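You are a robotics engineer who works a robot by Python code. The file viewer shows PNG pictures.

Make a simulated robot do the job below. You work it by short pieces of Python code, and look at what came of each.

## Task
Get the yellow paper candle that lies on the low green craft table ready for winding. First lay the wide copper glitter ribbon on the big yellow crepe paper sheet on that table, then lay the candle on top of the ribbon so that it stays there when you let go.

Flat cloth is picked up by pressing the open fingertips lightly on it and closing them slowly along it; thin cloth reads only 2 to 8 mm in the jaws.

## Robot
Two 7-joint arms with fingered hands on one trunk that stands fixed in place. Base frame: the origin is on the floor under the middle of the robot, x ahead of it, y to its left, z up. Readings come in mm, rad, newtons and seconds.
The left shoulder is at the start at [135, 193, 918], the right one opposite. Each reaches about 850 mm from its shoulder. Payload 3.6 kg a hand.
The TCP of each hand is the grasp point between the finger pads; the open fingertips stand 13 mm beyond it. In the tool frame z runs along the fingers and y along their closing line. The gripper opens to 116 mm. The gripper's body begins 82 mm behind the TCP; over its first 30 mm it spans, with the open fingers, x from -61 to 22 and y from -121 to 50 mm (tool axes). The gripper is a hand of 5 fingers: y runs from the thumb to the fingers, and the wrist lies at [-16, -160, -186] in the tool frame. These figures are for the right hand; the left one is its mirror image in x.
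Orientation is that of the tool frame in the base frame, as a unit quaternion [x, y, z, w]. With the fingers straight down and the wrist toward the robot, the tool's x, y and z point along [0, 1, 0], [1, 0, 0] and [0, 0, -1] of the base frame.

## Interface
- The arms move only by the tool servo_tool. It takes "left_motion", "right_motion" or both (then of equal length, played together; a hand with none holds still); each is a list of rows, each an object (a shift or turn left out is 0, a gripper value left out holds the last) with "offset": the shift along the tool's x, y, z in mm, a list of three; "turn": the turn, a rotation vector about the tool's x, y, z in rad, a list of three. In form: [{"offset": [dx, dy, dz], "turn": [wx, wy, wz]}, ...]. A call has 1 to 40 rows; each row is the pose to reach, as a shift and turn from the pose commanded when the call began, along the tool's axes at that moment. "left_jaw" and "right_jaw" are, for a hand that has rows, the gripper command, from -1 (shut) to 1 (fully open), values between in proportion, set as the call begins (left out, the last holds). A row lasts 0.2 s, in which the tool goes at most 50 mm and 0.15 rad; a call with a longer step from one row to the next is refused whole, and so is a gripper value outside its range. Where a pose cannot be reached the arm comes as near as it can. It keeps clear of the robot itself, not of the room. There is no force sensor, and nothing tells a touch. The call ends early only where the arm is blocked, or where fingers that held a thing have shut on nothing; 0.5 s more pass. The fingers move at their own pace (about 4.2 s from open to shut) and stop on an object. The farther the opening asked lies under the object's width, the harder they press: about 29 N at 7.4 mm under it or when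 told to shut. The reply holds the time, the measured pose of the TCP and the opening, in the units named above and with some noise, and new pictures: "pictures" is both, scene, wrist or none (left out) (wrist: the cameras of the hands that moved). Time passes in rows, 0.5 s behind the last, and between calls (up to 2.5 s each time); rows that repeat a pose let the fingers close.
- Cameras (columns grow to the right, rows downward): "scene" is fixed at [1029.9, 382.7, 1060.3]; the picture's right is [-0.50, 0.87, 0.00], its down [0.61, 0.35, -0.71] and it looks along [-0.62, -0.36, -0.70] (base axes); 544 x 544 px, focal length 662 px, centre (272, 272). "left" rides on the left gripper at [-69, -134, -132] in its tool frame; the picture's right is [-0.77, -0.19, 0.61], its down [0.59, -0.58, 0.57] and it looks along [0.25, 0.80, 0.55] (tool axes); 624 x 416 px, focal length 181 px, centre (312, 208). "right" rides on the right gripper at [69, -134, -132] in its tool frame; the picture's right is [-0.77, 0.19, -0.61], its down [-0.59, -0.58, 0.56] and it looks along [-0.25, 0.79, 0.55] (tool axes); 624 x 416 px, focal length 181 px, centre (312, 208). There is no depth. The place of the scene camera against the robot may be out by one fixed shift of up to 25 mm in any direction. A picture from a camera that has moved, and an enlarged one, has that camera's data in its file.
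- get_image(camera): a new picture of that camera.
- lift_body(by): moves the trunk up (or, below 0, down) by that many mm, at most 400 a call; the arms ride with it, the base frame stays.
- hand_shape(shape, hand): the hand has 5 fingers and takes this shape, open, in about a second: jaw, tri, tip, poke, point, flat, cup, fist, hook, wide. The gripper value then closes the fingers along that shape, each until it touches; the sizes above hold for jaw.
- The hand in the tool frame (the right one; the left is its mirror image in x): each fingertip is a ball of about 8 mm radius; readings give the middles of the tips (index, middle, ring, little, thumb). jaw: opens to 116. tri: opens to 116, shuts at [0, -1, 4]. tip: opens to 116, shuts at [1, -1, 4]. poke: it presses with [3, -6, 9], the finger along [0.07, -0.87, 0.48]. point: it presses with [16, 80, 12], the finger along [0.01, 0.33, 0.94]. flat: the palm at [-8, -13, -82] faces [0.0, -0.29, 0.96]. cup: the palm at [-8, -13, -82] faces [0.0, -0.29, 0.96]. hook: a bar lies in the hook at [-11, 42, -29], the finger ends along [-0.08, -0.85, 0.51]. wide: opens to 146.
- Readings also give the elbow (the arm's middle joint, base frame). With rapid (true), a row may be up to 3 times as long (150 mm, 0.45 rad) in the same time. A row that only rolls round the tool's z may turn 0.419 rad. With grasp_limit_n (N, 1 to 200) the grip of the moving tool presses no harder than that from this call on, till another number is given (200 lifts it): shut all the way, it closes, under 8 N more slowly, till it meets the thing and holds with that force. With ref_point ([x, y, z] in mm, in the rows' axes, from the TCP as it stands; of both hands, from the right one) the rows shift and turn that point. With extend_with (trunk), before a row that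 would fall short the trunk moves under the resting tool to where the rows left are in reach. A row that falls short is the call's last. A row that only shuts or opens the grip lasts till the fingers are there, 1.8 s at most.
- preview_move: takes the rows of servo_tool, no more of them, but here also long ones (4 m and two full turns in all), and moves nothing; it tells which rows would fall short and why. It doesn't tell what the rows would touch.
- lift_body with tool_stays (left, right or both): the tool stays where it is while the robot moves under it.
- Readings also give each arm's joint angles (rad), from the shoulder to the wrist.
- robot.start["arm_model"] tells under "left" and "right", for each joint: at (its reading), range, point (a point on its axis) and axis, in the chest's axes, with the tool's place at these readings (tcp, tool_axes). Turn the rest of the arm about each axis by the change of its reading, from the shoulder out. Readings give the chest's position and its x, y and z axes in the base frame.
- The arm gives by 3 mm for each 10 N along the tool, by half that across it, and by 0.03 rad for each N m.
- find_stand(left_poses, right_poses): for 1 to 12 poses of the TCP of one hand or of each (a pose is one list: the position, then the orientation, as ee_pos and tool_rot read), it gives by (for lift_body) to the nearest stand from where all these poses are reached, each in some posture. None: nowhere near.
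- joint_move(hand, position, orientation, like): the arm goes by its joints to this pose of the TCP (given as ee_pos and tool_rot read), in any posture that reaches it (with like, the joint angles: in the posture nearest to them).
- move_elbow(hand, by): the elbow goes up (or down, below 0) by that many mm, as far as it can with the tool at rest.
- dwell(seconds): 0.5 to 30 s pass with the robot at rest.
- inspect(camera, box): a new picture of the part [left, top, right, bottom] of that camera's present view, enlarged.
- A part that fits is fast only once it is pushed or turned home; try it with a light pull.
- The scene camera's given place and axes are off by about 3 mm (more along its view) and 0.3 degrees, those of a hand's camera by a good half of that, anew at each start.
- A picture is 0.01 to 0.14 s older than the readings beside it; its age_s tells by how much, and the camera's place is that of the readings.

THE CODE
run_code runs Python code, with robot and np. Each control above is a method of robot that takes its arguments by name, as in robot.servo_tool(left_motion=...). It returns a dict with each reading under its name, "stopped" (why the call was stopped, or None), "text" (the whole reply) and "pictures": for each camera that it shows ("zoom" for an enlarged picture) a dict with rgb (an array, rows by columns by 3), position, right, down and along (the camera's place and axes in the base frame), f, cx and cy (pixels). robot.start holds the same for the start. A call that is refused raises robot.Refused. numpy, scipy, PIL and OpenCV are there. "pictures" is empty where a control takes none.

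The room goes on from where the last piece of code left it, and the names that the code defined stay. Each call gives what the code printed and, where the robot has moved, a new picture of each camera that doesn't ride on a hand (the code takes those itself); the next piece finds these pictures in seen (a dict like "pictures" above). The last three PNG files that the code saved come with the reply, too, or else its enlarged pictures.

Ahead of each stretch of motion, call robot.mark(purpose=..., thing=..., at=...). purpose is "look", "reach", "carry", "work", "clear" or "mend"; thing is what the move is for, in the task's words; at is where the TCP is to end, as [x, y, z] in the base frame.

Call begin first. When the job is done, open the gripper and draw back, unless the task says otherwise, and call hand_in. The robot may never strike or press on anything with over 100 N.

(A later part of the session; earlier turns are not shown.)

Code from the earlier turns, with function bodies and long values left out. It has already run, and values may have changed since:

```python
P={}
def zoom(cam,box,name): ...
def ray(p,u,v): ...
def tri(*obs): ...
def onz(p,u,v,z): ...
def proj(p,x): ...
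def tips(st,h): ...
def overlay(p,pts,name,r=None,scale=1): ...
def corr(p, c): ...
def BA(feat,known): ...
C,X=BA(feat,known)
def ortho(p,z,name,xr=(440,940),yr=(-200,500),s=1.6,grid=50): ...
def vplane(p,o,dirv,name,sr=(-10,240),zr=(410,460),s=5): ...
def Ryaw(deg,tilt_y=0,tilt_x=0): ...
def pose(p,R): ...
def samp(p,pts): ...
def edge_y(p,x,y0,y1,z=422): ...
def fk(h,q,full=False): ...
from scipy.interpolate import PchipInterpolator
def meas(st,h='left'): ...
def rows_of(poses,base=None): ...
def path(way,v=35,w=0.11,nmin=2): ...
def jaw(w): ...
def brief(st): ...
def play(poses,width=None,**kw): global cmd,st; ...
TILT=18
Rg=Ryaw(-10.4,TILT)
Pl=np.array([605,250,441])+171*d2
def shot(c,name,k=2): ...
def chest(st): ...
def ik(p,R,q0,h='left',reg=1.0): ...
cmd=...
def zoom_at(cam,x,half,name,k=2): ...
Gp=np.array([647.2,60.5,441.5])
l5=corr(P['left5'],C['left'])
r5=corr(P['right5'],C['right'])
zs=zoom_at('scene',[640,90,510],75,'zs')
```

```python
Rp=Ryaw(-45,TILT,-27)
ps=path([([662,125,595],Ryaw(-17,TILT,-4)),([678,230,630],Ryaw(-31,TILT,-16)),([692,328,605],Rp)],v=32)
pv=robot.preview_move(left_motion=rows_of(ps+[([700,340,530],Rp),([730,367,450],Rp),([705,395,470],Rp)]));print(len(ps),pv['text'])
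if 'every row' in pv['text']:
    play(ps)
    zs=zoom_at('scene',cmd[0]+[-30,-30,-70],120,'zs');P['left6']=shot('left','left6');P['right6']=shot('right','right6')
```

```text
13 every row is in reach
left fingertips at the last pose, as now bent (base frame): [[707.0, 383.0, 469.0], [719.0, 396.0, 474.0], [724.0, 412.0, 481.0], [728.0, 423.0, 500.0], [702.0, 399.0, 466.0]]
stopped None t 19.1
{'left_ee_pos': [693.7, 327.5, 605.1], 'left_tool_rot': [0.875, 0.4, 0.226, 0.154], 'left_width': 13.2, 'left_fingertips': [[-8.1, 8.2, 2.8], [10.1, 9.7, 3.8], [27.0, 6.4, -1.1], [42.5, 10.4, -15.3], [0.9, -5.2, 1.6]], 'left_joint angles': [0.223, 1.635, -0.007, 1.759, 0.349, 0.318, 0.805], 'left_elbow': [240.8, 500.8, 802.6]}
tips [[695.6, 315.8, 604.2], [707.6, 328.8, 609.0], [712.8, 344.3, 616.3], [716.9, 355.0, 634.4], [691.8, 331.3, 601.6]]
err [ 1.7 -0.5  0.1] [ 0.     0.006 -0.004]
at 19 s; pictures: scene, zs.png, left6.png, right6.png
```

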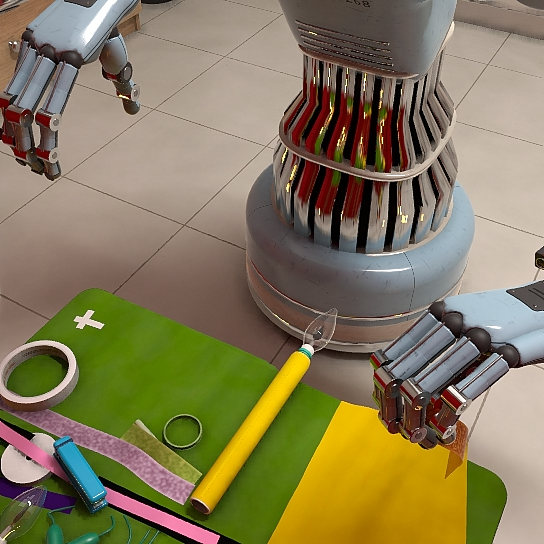

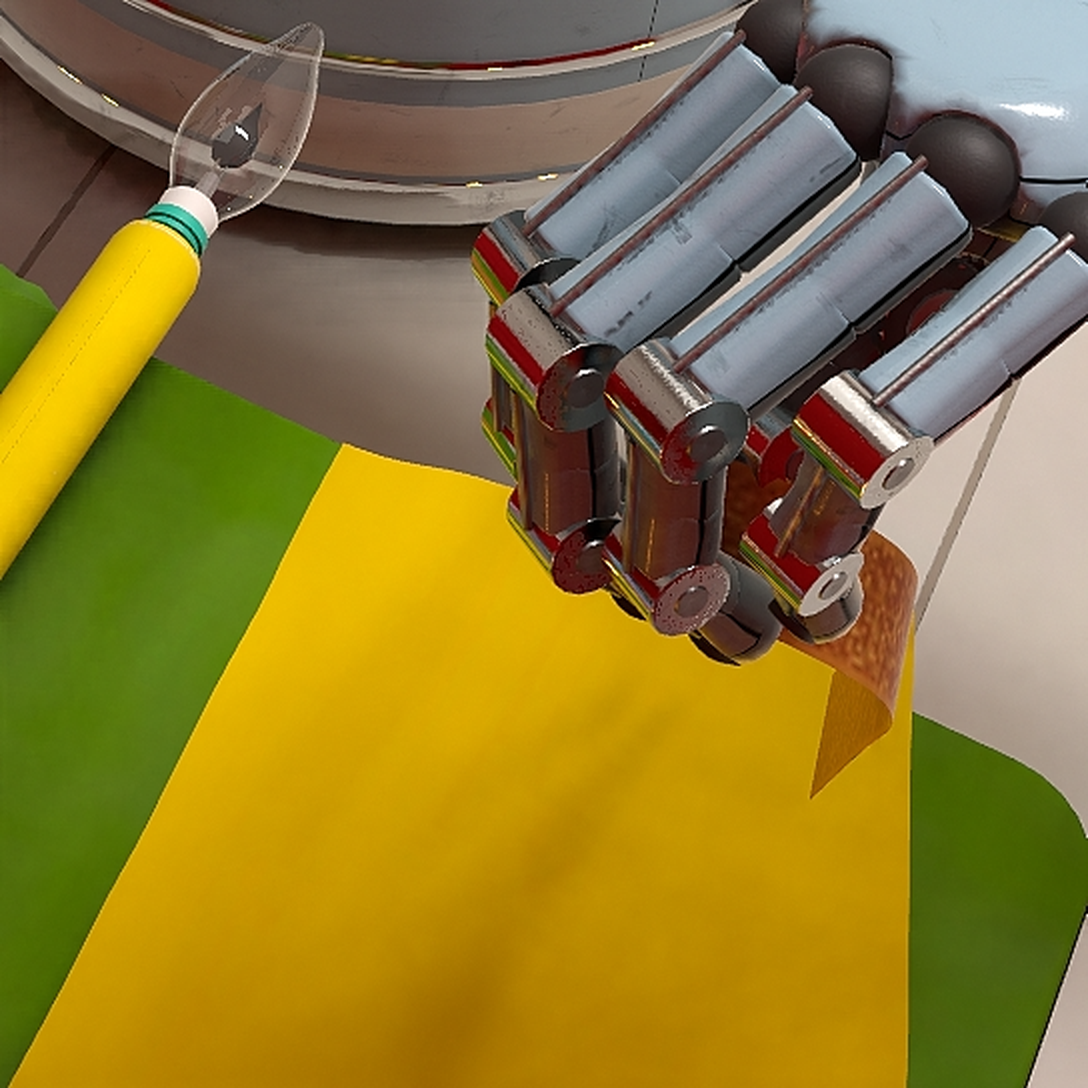

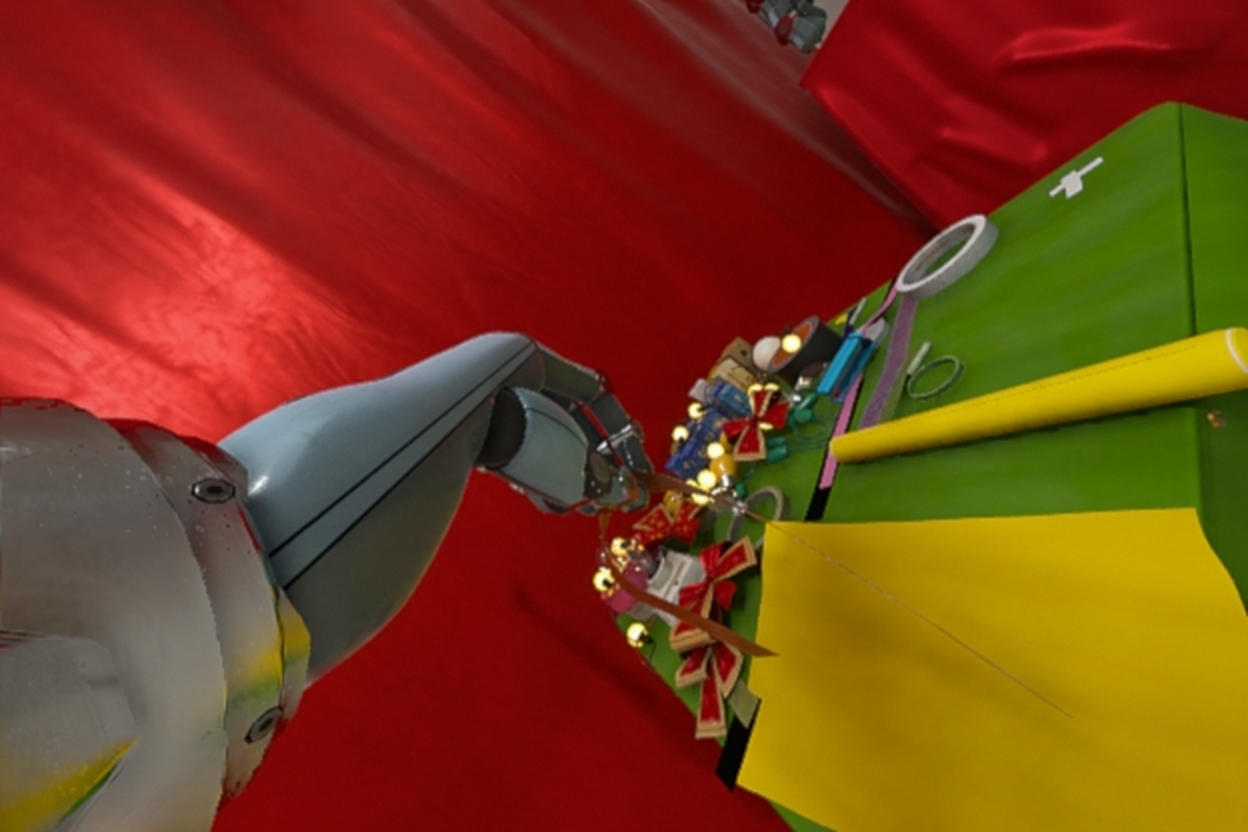

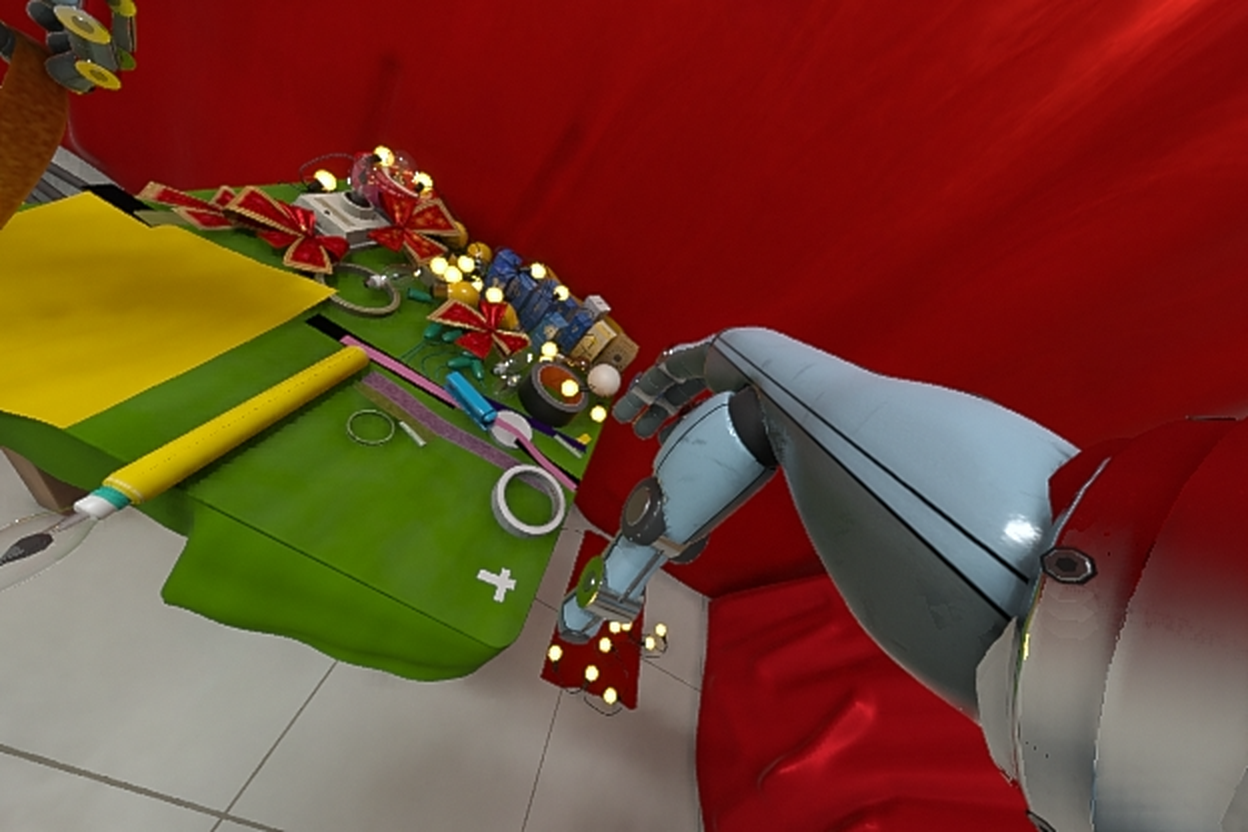

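```python
l6=corr(P['left6'],C['left']);print(l6['position'])
for z in range(430,480,8):
    x=onz(l6,1072/2,716/2,z);print(x,np.linalg.norm(x-cmd[0]).round(),proj(zs,x)*2)
print(tri((zs,811/2,798/2),(l6,778/2,655/2)),tri((zs,811/2,798/2),(l6,752/2,656/2)))
zl=zoom_at('left',[675,320,510],100,'zl');zr=zoom_at('right',[680,310,570],70,'zr');zs2=zoom_at('scene',[680,320,540],70,'zs')
```

```text
[496.86860927 370.99601021 639.80893236]
[613.5 319.3 430. ] 192.0 [654.32346787 675.94726687]
[609.  321.3 438. ] 187.0 [674.48031442 647.26988   ]
[604.6 323.2 446. ] 182.0 [694.28143286 618.43659605]
[600.1 325.2 454. ] 177.0 [714.84769039 589.17336495]
[595.7 327.2 462. ] 172.0 [735.46923631 559.93358329]
[591.2 329.1 470. ] 168.0 [756.04859888 529.87723429]
[586.8 331.1 478. ] 165.0 [777.10089496 500.02207173]
(array([670.4, 360.7, 506. ]), [3.3, 3.3]) (array([675.7, 364.2, 514.4]), [0.0, 0.0])
at 19 s; pictures: zl.png, zr.png, zs.png
```

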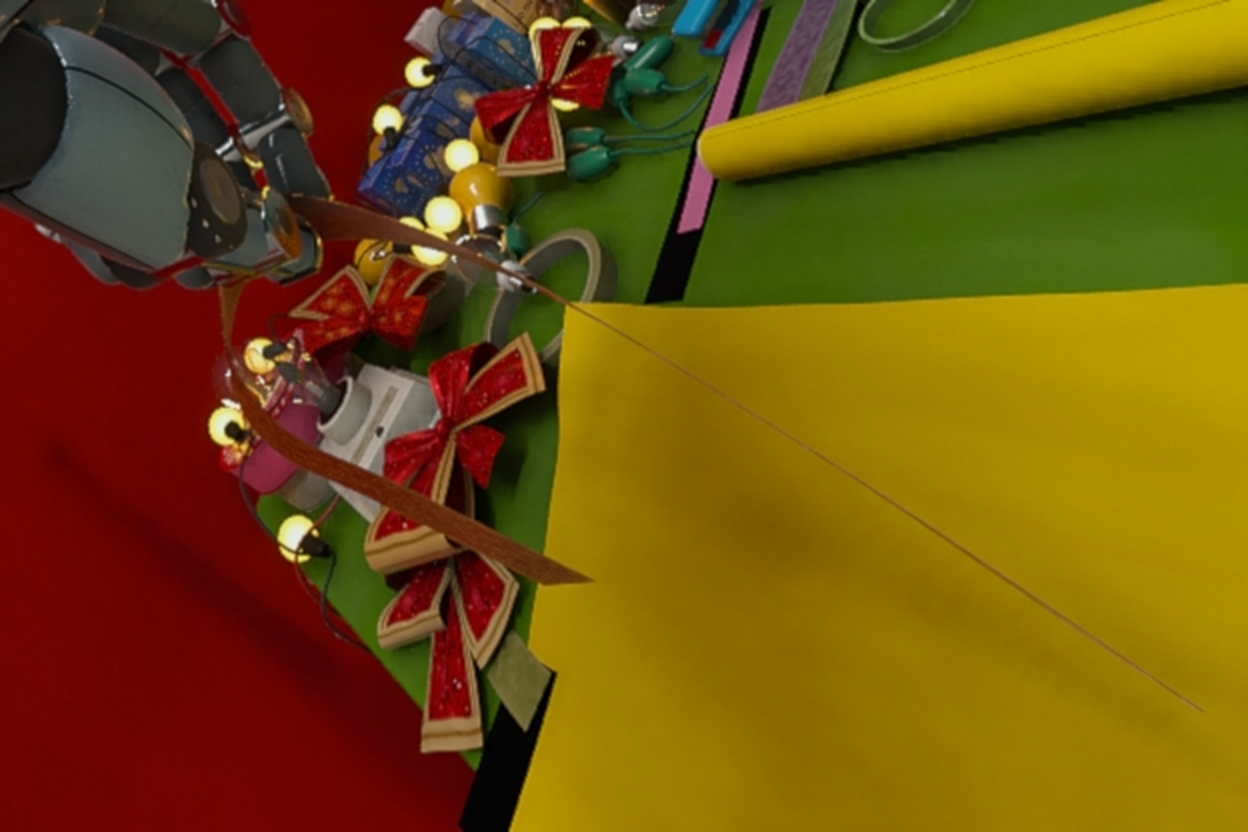

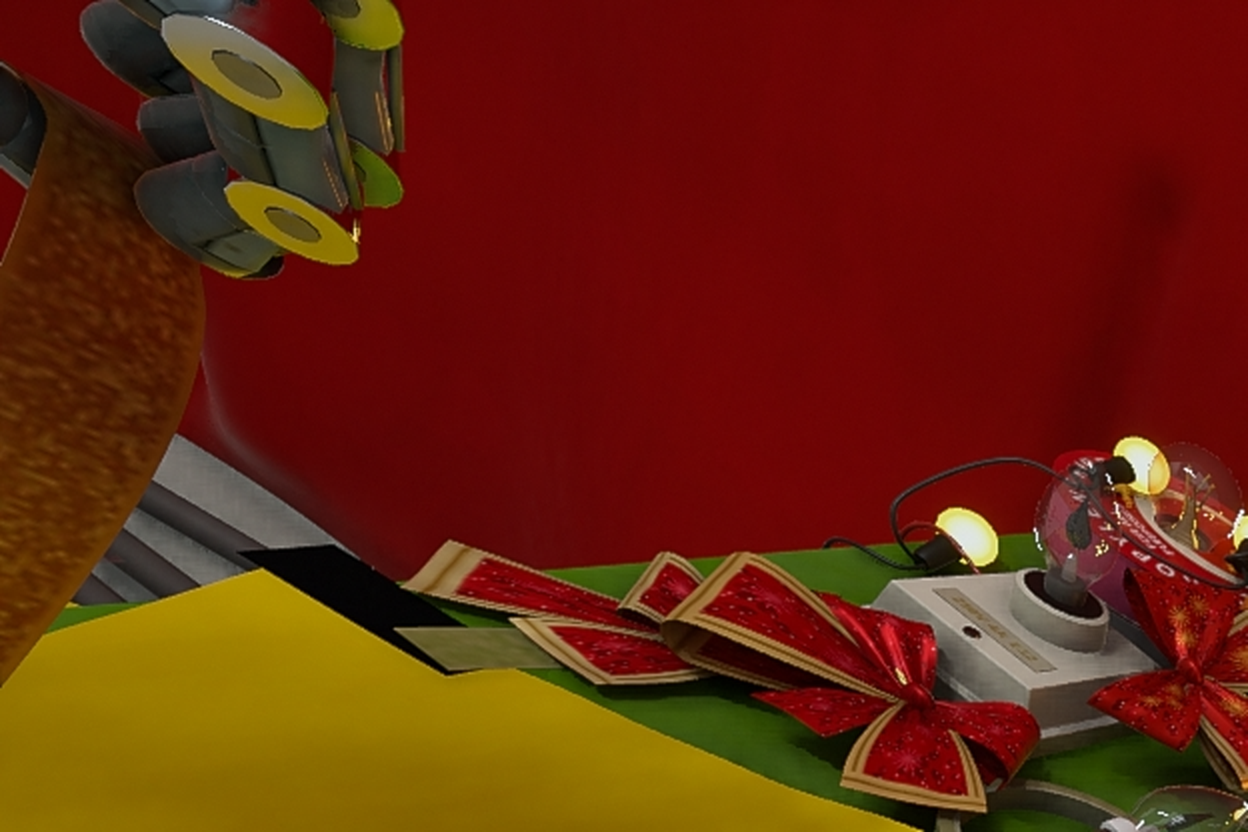

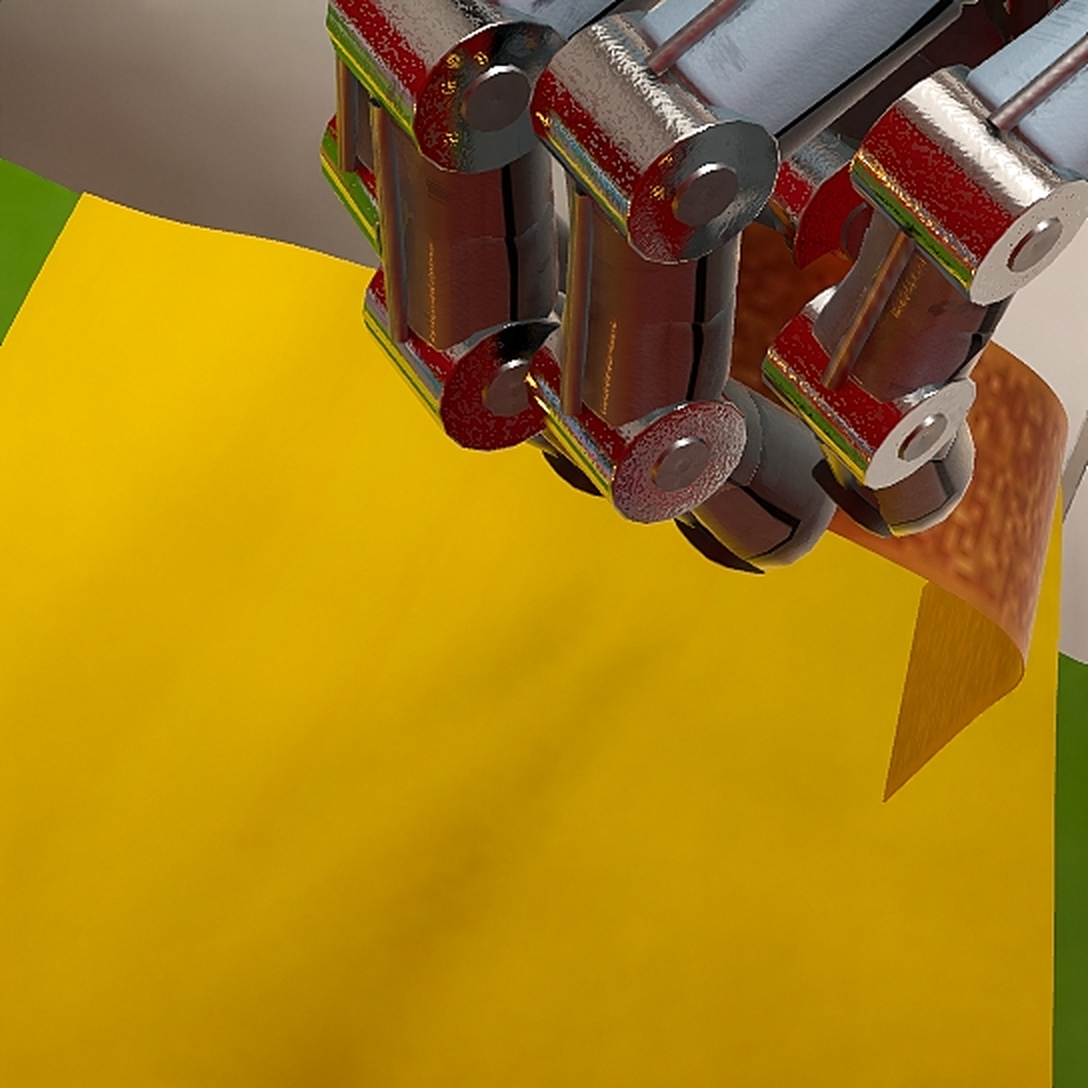

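```python
c0=cmd
ps=path([([692,268,577],Rp)],v=20)
cmd=ps[-1]
ps+=path([([703,298,535],Rp),([716,336,488],Rp)],v=18)
cmd=c0
pv=robot.preview_move(left_motion=rows_of(ps+[([730,367,450],Rp)]));print(len(ps),pv['text'])
if 'every row' in pv['text']:
    play(ps)
    zs=zoom_at('scene',[670,310,450],110,'zs');P['left7']=shot('left','left7');zr=zoom_at('right',[680,310,460],75,'zr')
```

```text
15 every row is in reach
left fingertips at the last pose, as now bent (base frame): [[732.0, 355.0, 449.0], [744.0, 368.0, 454.0], [749.0, 384.0, 461.0], [753.0, 395.0, 480.0], [727.0, 370.0, 445.0]]
stopped None t 22.7
{'left_ee_pos': [716.9, 338.0, 486.6], 'left_tool_rot': [0.874, 0.402, 0.227, 0.152], 'left_width': 13.2, 'left_fingertips': [[-8.1, 8.2, 2.8], [10.1, 9.7, 3.8], [27.0, 6.4, -1.1], [42.5, 10.4, -15.3], [0.9, -5.2, 1.6]], 'left_joint angles': [0.613, 1.36, -0.442, 1.452, 0.188, 0.436, 0.726], 'left_elbow': [268.7, 482.7, 708.4]}
tips [[718.9, 326.3, 485.7], [730.8, 339.4, 490.5], [735.9, 354.9, 497.8], [739.9, 365.5, 515.9], [715.0, 341.8, 483.2]]
err [ 0.9  2.  -1.4] [0.003 0.006 0.001]
at 23 s; pictures: scene, zs.png, left7.png, zr.png
```

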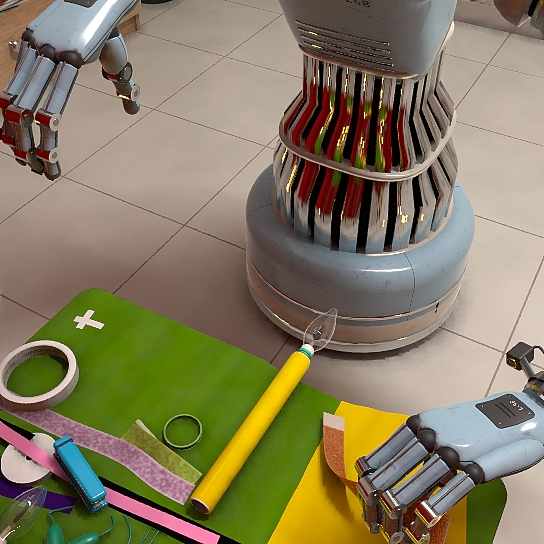

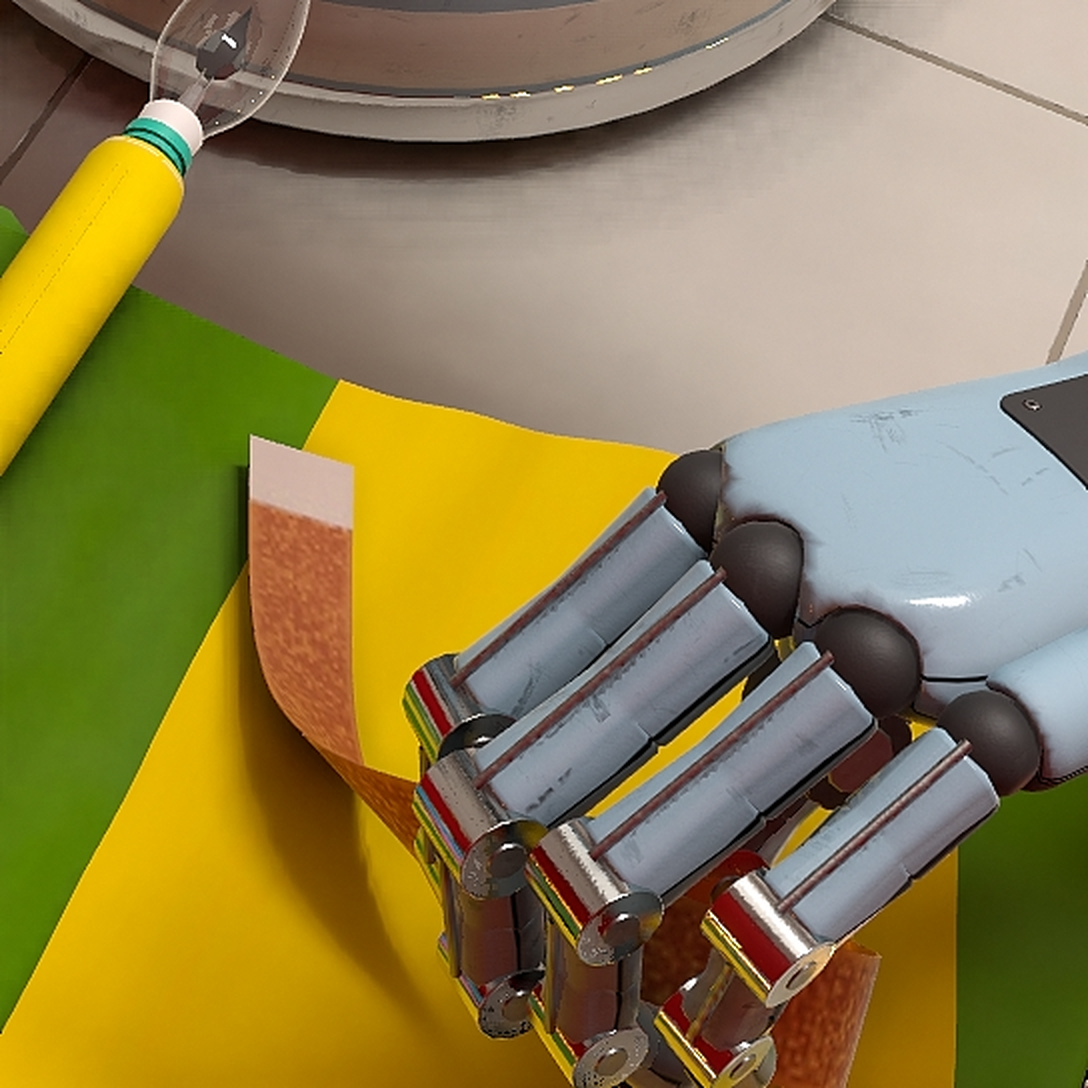

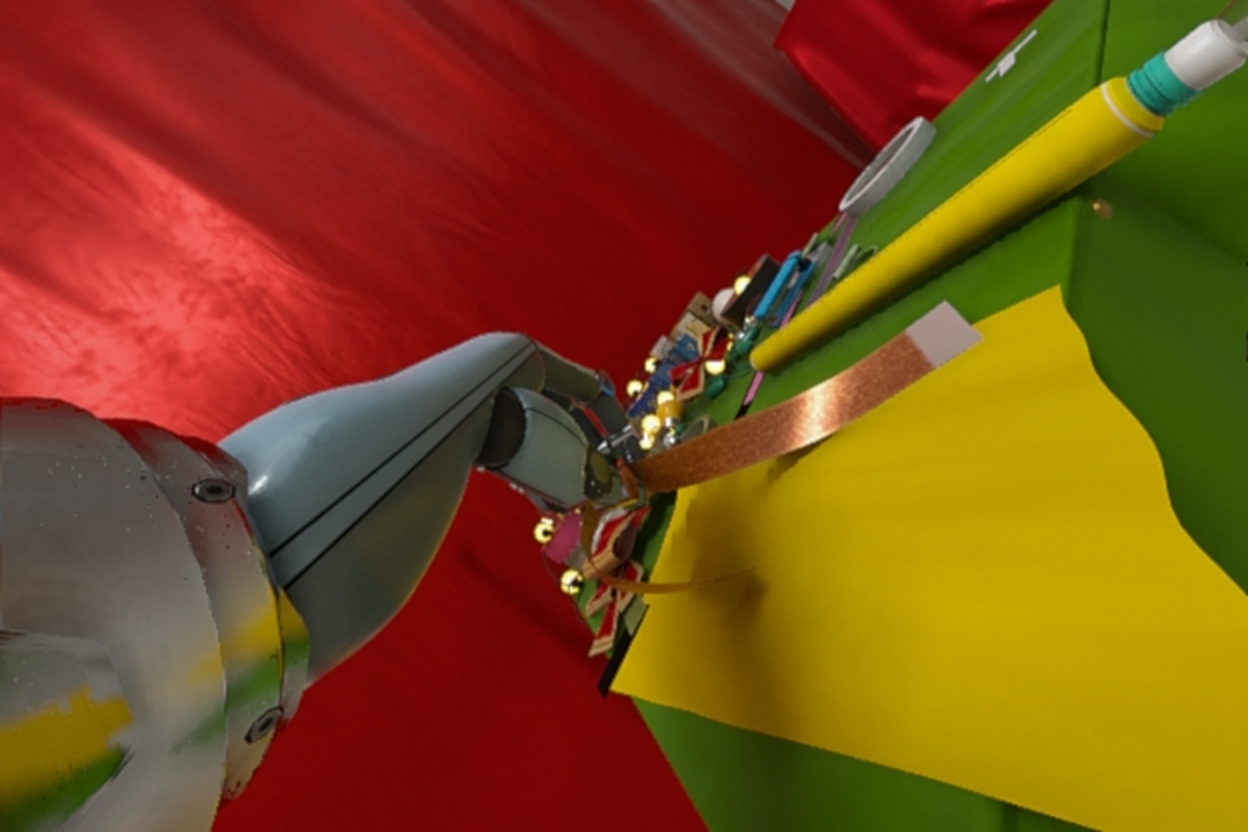

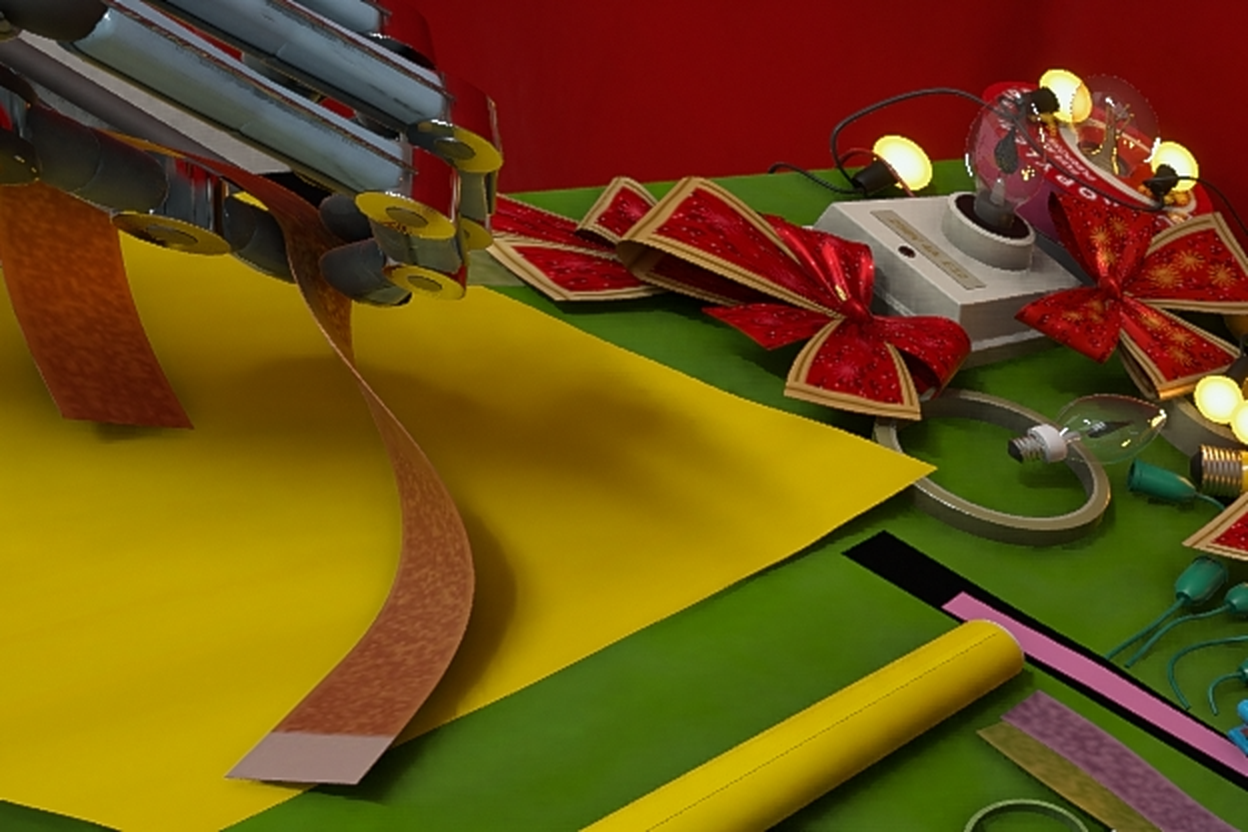

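```python
l7=corr(P['left7'],C['left'])
def dens(c,n=300):
    c=np.array(c,float)/2;t=np.concatenate([[0],np.cumsum(np.linalg.norm(np.diff(c,axis=0),axis=1))]);return PchipInterpolator(t,c)(np.linspace(0,t[-1],n))
def curve(pa,ca,pb,cb):
    out=[]
    for a in np.array(ca)/2:
        best=min((tri((pa,*a),(pb,*b)) for b in dens(cb)),key=lambda r:r[1][0]);out.append(best);print(best)
up_l=[(630,466),(700,432),(760,410),(820,381),(870,353),(905,331),(945,301)]
lo_l=[(650,494),(700,484),(760,464),(820,441),(880,405),(935,368),(983,339)]
up_r=[(240,185),(275,220),(295,270),(320,325),(355,370),(400,420),(445,490),(470,550),(472,610),(440,680),(395,736),(357,785)]
lo_r=[(350,260),(352,300),(353,360),(380,430),(398,490),(402,550),(380,610),(330,670),(273,731),(227,777)]
curve(l7,up_l,zr,up_r);print();curve(l7,lo_l,zr,lo_r)
print(tri((zs,250/2,435/2),(l7,945/2,301/2),(zr,357/2,785/2)),tri((zs,353/2,465/2),(l7,983/2,339/2),(zr,227/2,777/2)))
print(onz(zr,193/2,429/2,423),onz(l7,757/2,569/2,423),onz(zr,62/2,417/2,428))
```

```text
(array([707.5, 330. , 494.1]), [0.0, 0.0])
(array([696.7, 294.9, 473.5]), [0.0, 0.0])
(array([688.9, 266.3, 452.6]), [0.1, 0.1])
(array([668.7, 243.4, 439. ]), [0.1, 0.1])
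(array([647.2, 231.4, 433.8]), [0.1, 0.1])
(array([632.7, 224.7, 432.2]), [0.1, 0.1])
(array([617.7, 216.8, 432. ]), [0.1, 0.1])

(array([721.8, 332.8, 473.8]), [0.0, 0.0])
(array([707.4, 315.6, 456.1]), [0.1, 0.1])
(array([693.3, 291.1, 437. ]), [0.0, 0.0])
(array([671.7, 271.8, 424.3]), [0.1, 0.1])
(array([644.4, 256.8, 422.2]), [0.1, 0.1])
(array([622.6, 245.6, 422.5]), [0.0, 0.0])
(array([607.4, 238.6, 422.1]), [0.2, 0.2])
(array([617.2, 216.6, 432.1]), [0.4, 0.4, 0.2]) (array([607. , 238.4, 422.7]), [0.7, 0.6, 0.4])
[687.5 344.2 423. ] [680.3 342.6 423. ] [667.4 351.5 428. ]
at 23 s; pictures: none, as the robot has not moved
```

```python
Rq=Ryaw(-50,0,-29)
ps=path([([708,376,488],Rq)],v=12,w=0.07)
pv=robot.preview_move(left_motion=rows_of(ps));print(len(ps),pv['text'])
if 'every row' in pv['text']:
    play(ps)
    zs=zoom_at('scene',[670,310,450],110,'zs');P['left8']=shot('left','left8');zr=zoom_at('right',[680,310,460],75,'zr')
```

```text
8 every row is in reach
left fingertips at the last pose, as now bent (base frame): [[707.0, 364.0, 489.0], [723.0, 374.0, 489.0], [732.0, 390.0, 492.0], [742.0, 403.0, 507.0], [705.0, 379.0, 483.0]]
stopped None t 24.7
{'left_ee_pos': [708.9, 375.9, 487.3], 'left_tool_rot': [0.909, 0.334, 0.085, 0.236], 'left_width': 13.2, 'left_fingertips': [[-8.1, 8.2, 2.8], [10.1, 9.7, 3.8], [27.0, 6.4, -1.1], [42.5, 10.4, -15.3], [0.9, -5.2, 1.6]], 'left_joint angles': [0.995, 1.292, -0.78, 0.817, 0.003, 1.131, 1.154], 'left_elbow': [335.9, 453.5, 701.7]}
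tips [[708.2, 364.2, 488.9], [723.3, 374.6, 488.7], [732.8, 389.5, 491.3], [742.4, 402.2, 505.6], [707.1, 379.3, 483.4]]
err [ 0.9 -0.1 -0.7] [-0.003  0.002  0.005]
at 25 s; pictures: scene, zs.png, left8.png, zr.png
```

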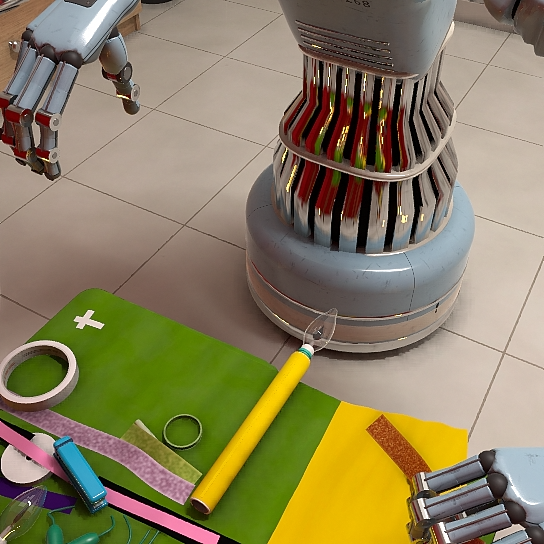

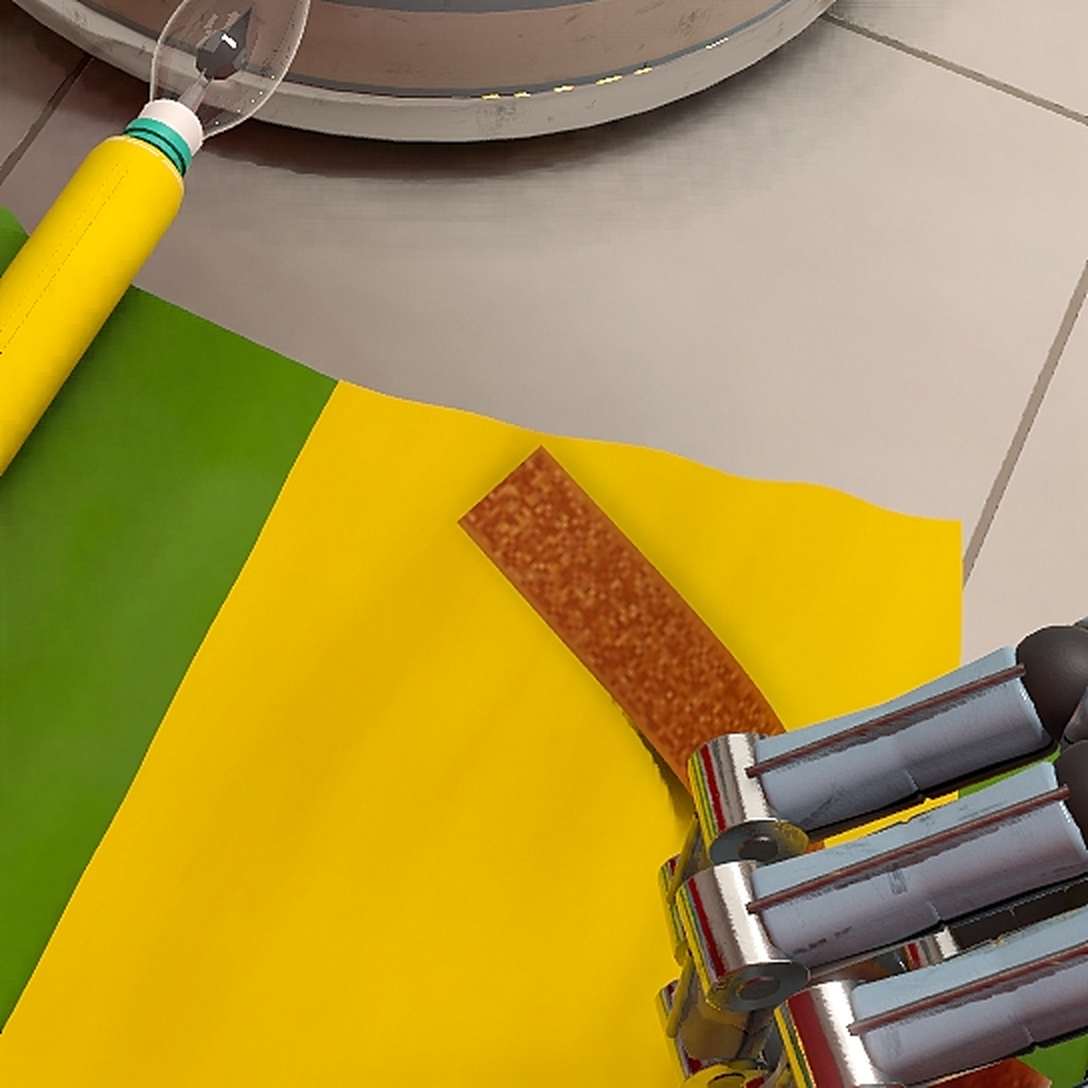

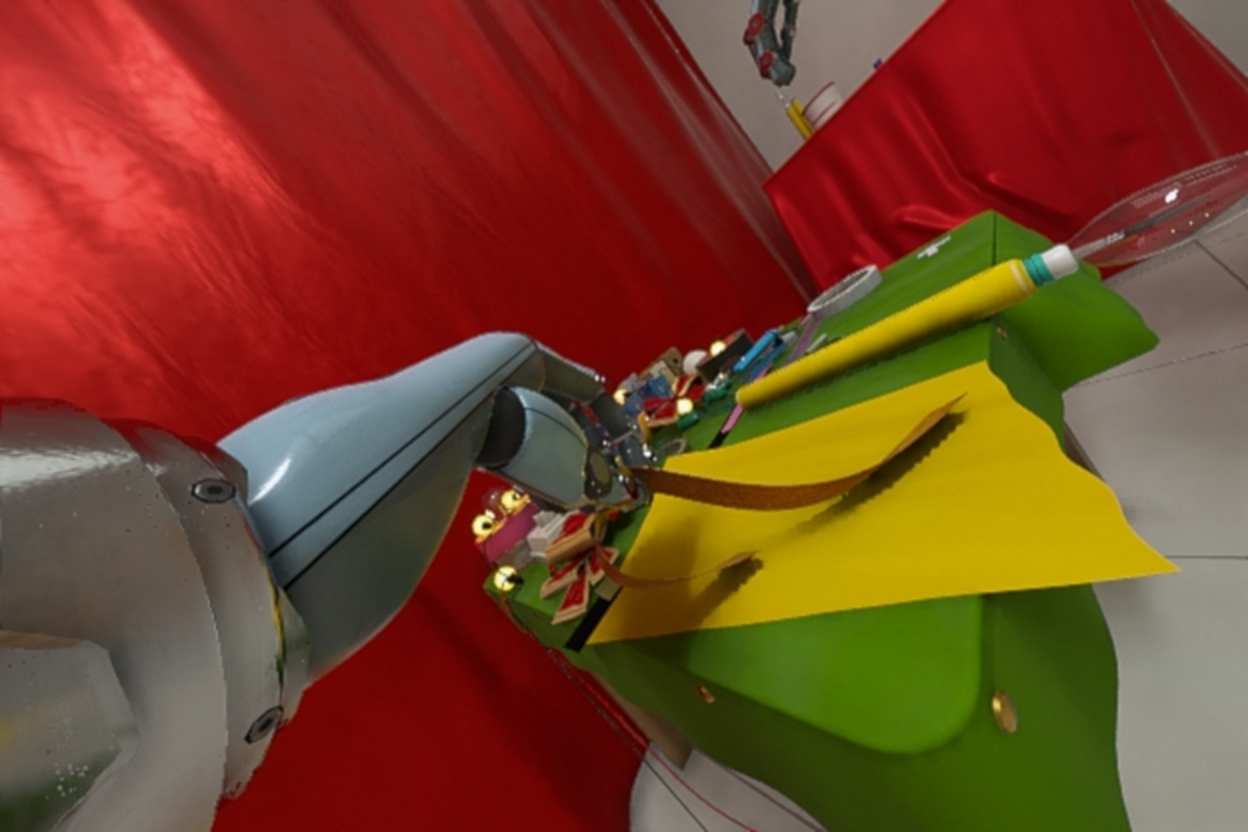

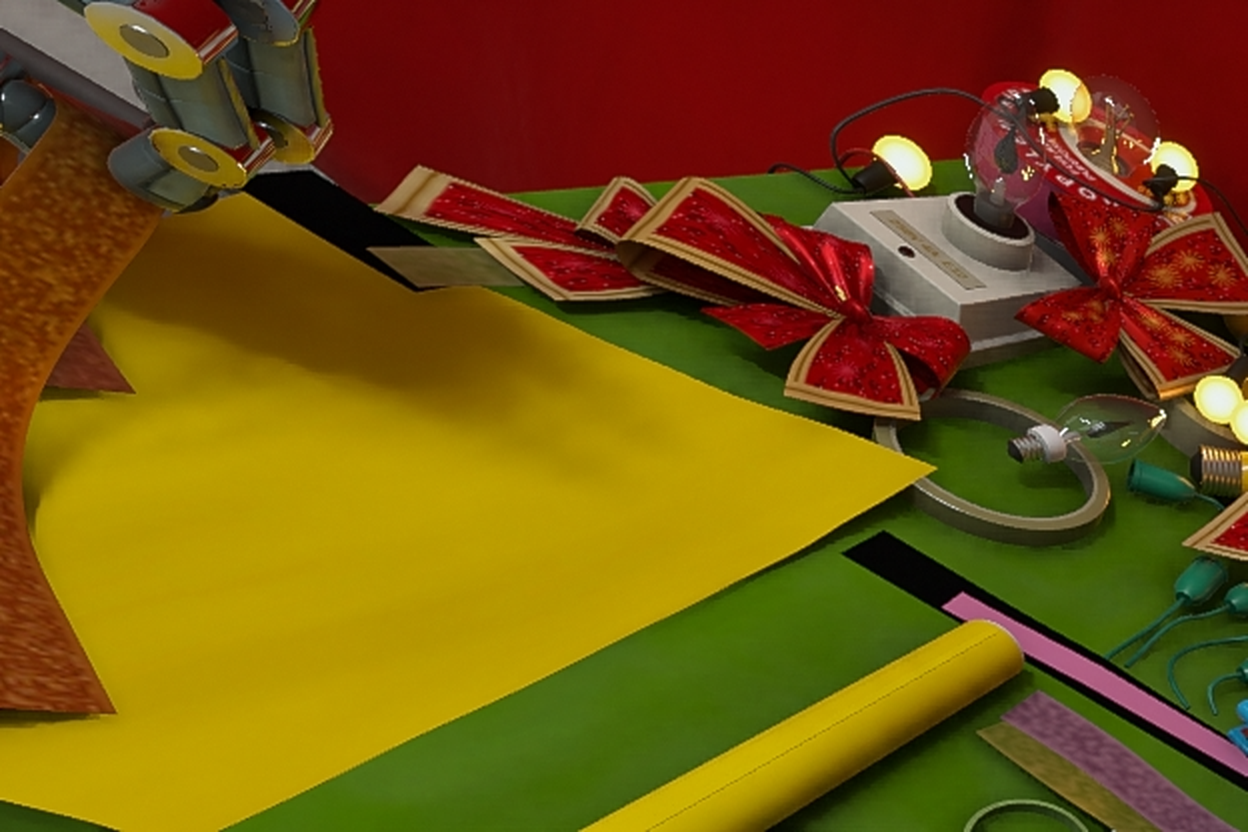

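```python
l8=corr(P['left8'],C['left'])
print(onz(zs,458/2,522/2,422.5),onz(zr,117/2,714/2,422.5),tri((zs,542/2,446/2),(l8,967/2,393/2)),onz(zs,610/2,692/2,422.5),'short',onz(zr,135/2,392/2,423))
Rq2=Ryaw(-47,5,-28)
tgt=np.array([732,373,455.])
for nm,v in [('cam',[-69,-134,-132]),('wrist',[16,-160,-186]),('body',[-22,-121,-82]),('body2',[61,-121,-82])]: print(nm,(tgt+Rq2@v).round())
ps=path([(tgt,Rq2)],v=10,w=0.07)
pv=robot.preview_move(left_motion=rows_of(ps));print(len(ps),pv['text'])
if 'every row' in pv['text']:
    play(ps)
    zs=zoom_at('scene',[670,310,450],110,'zs');P['left9']=shot('left','left9');zr=zoom_at('right',[680,310,460],75,'zr')
```

```text
[607.6 265.  422.5] [608.6 265.4 422.5] (array([587.7, 275.4, 433.9]), [0.5, 0.5]) [629.6 311.  422.5] short [688.2 360.4 423. ]
cam [552. 448. 503.]
wrist [576. 540. 545.]
body [612. 459. 469.]
body2 [670. 518. 475.]
7 every row is in reach
left fingertips at the last pose, as now bent (base frame): [[732.0, 361.0, 455.0], [747.0, 372.0, 457.0], [754.0, 388.0, 461.0], [762.0, 401.0, 477.0], [729.0, 376.0, 450.0]]
stopped None t 26.6
{'left_ee_pos': [733.2, 373.5, 455.9], 'left_tool_rot': [0.898, 0.365, 0.13, 0.208], 'left_width': 13.2, 'left_fingertips': [[-8.1, 8.2, 2.8], [10.1, 9.7, 3.8], [27.0, 6.4, -1.1], [42.5, 10.4, -15.3], [0.9, -5.2, 1.6]], 'left_joint angles': [0.984, 1.22, -0.756, 0.813, 0.0, 0.984, 1.047], 'left_elbow': [342.8, 443.7, 683.8]}
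tips [[733.5, 361.7, 456.6], [747.6, 373.3, 457.9], [755.5, 388.8, 462.1], [763.3, 401.2, 477.7], [731.3, 377.1, 452.1]]
err [1.2 0.5 0.9] [ 0.004 -0.003  0.001]
at 27 s; pictures: scene, zs.png, left9.png, zr.png
```

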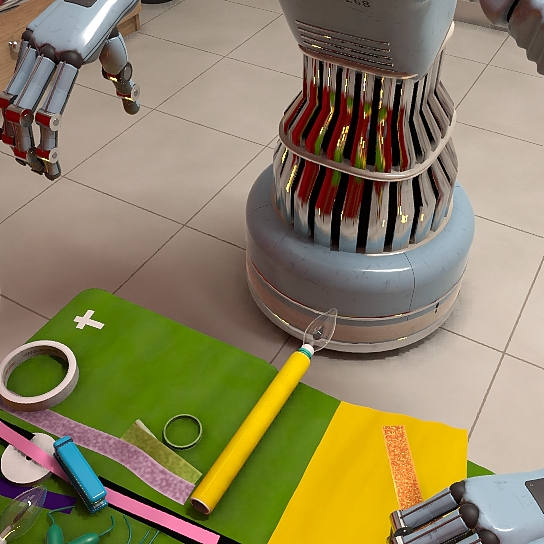

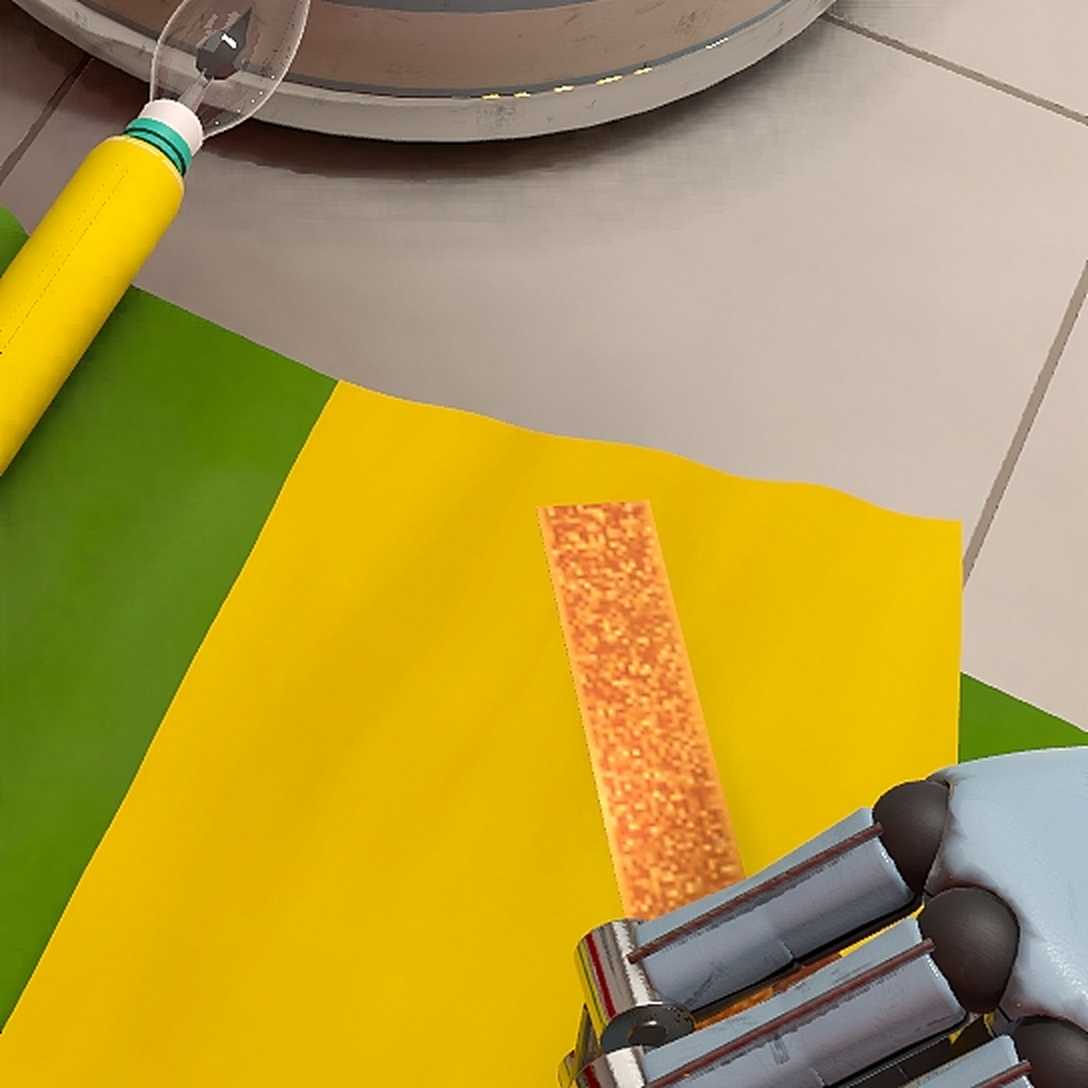

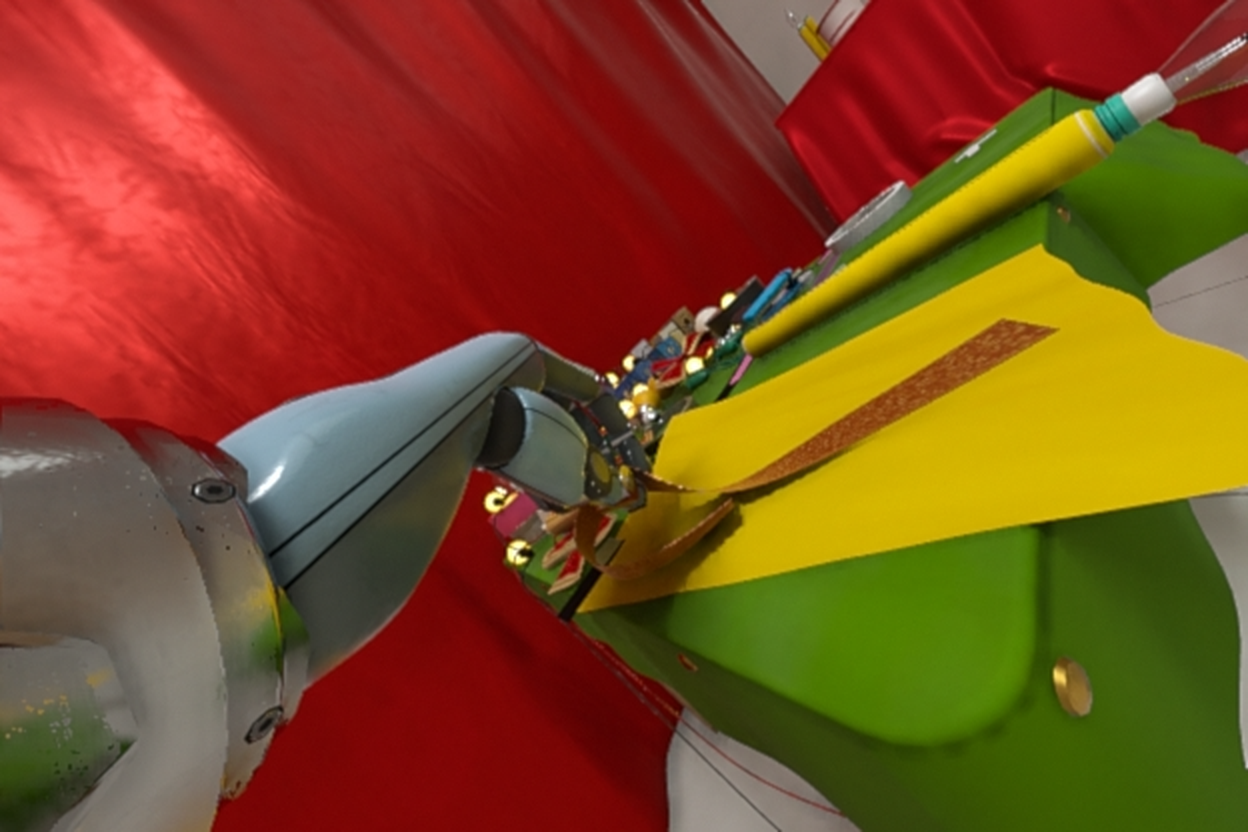

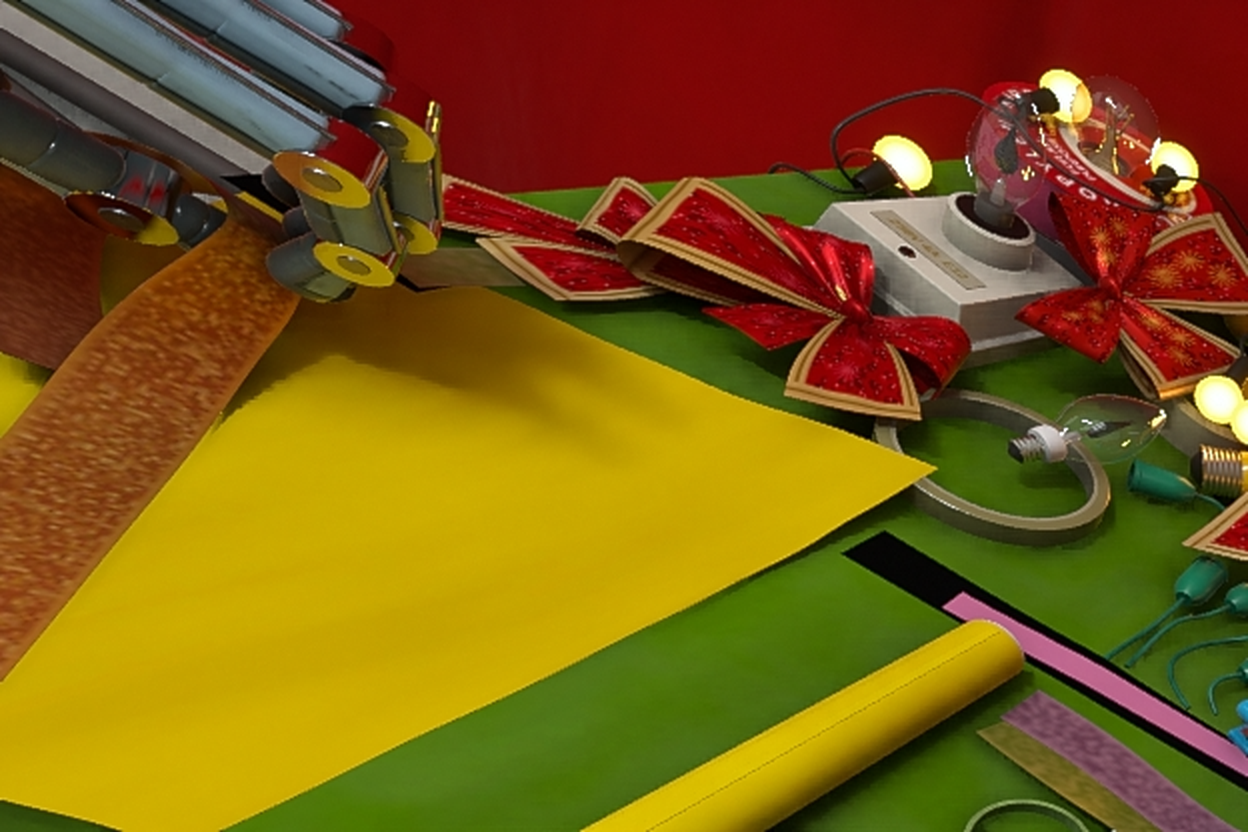

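```python
l9=corr(P['left9'],C['left'])
print([onz(zs,u/2,v/2,422.7) for u,v in [(538,507),(650,501),(623,915),(720,770)]])
print([onz(l9,u/2,v/2,422.7) for u,v in [(1003,320),(1058,330),(735,503),(690,548),(640,574)]])
print(onz(zr,220/2,422/2,422.7),onz(zr,0,352/2,428),onz(zr,52/2,368/2,428))
zl=zoom_at('left',[725,390,440],50,'zl')
```

```text
[array([595. , 279. , 422.7]), array([580.8, 300.3, 422.7]), array([675.3, 333. , 422.7]), array([634.9, 338.3, 422.7])]
[array([597.2, 279.4, 422.7]), array([583.5, 299.5, 422.7]), array([688.9, 358.3, 422.7]), array([702.6, 384.9, 422.7]), array([732.1, 402.4, 422.7])]
[694.3 345.2 422.7] [674.8 376.1 428. ] [678.6 368.3 428. ]
at 27 s; pictures: zl.png
```

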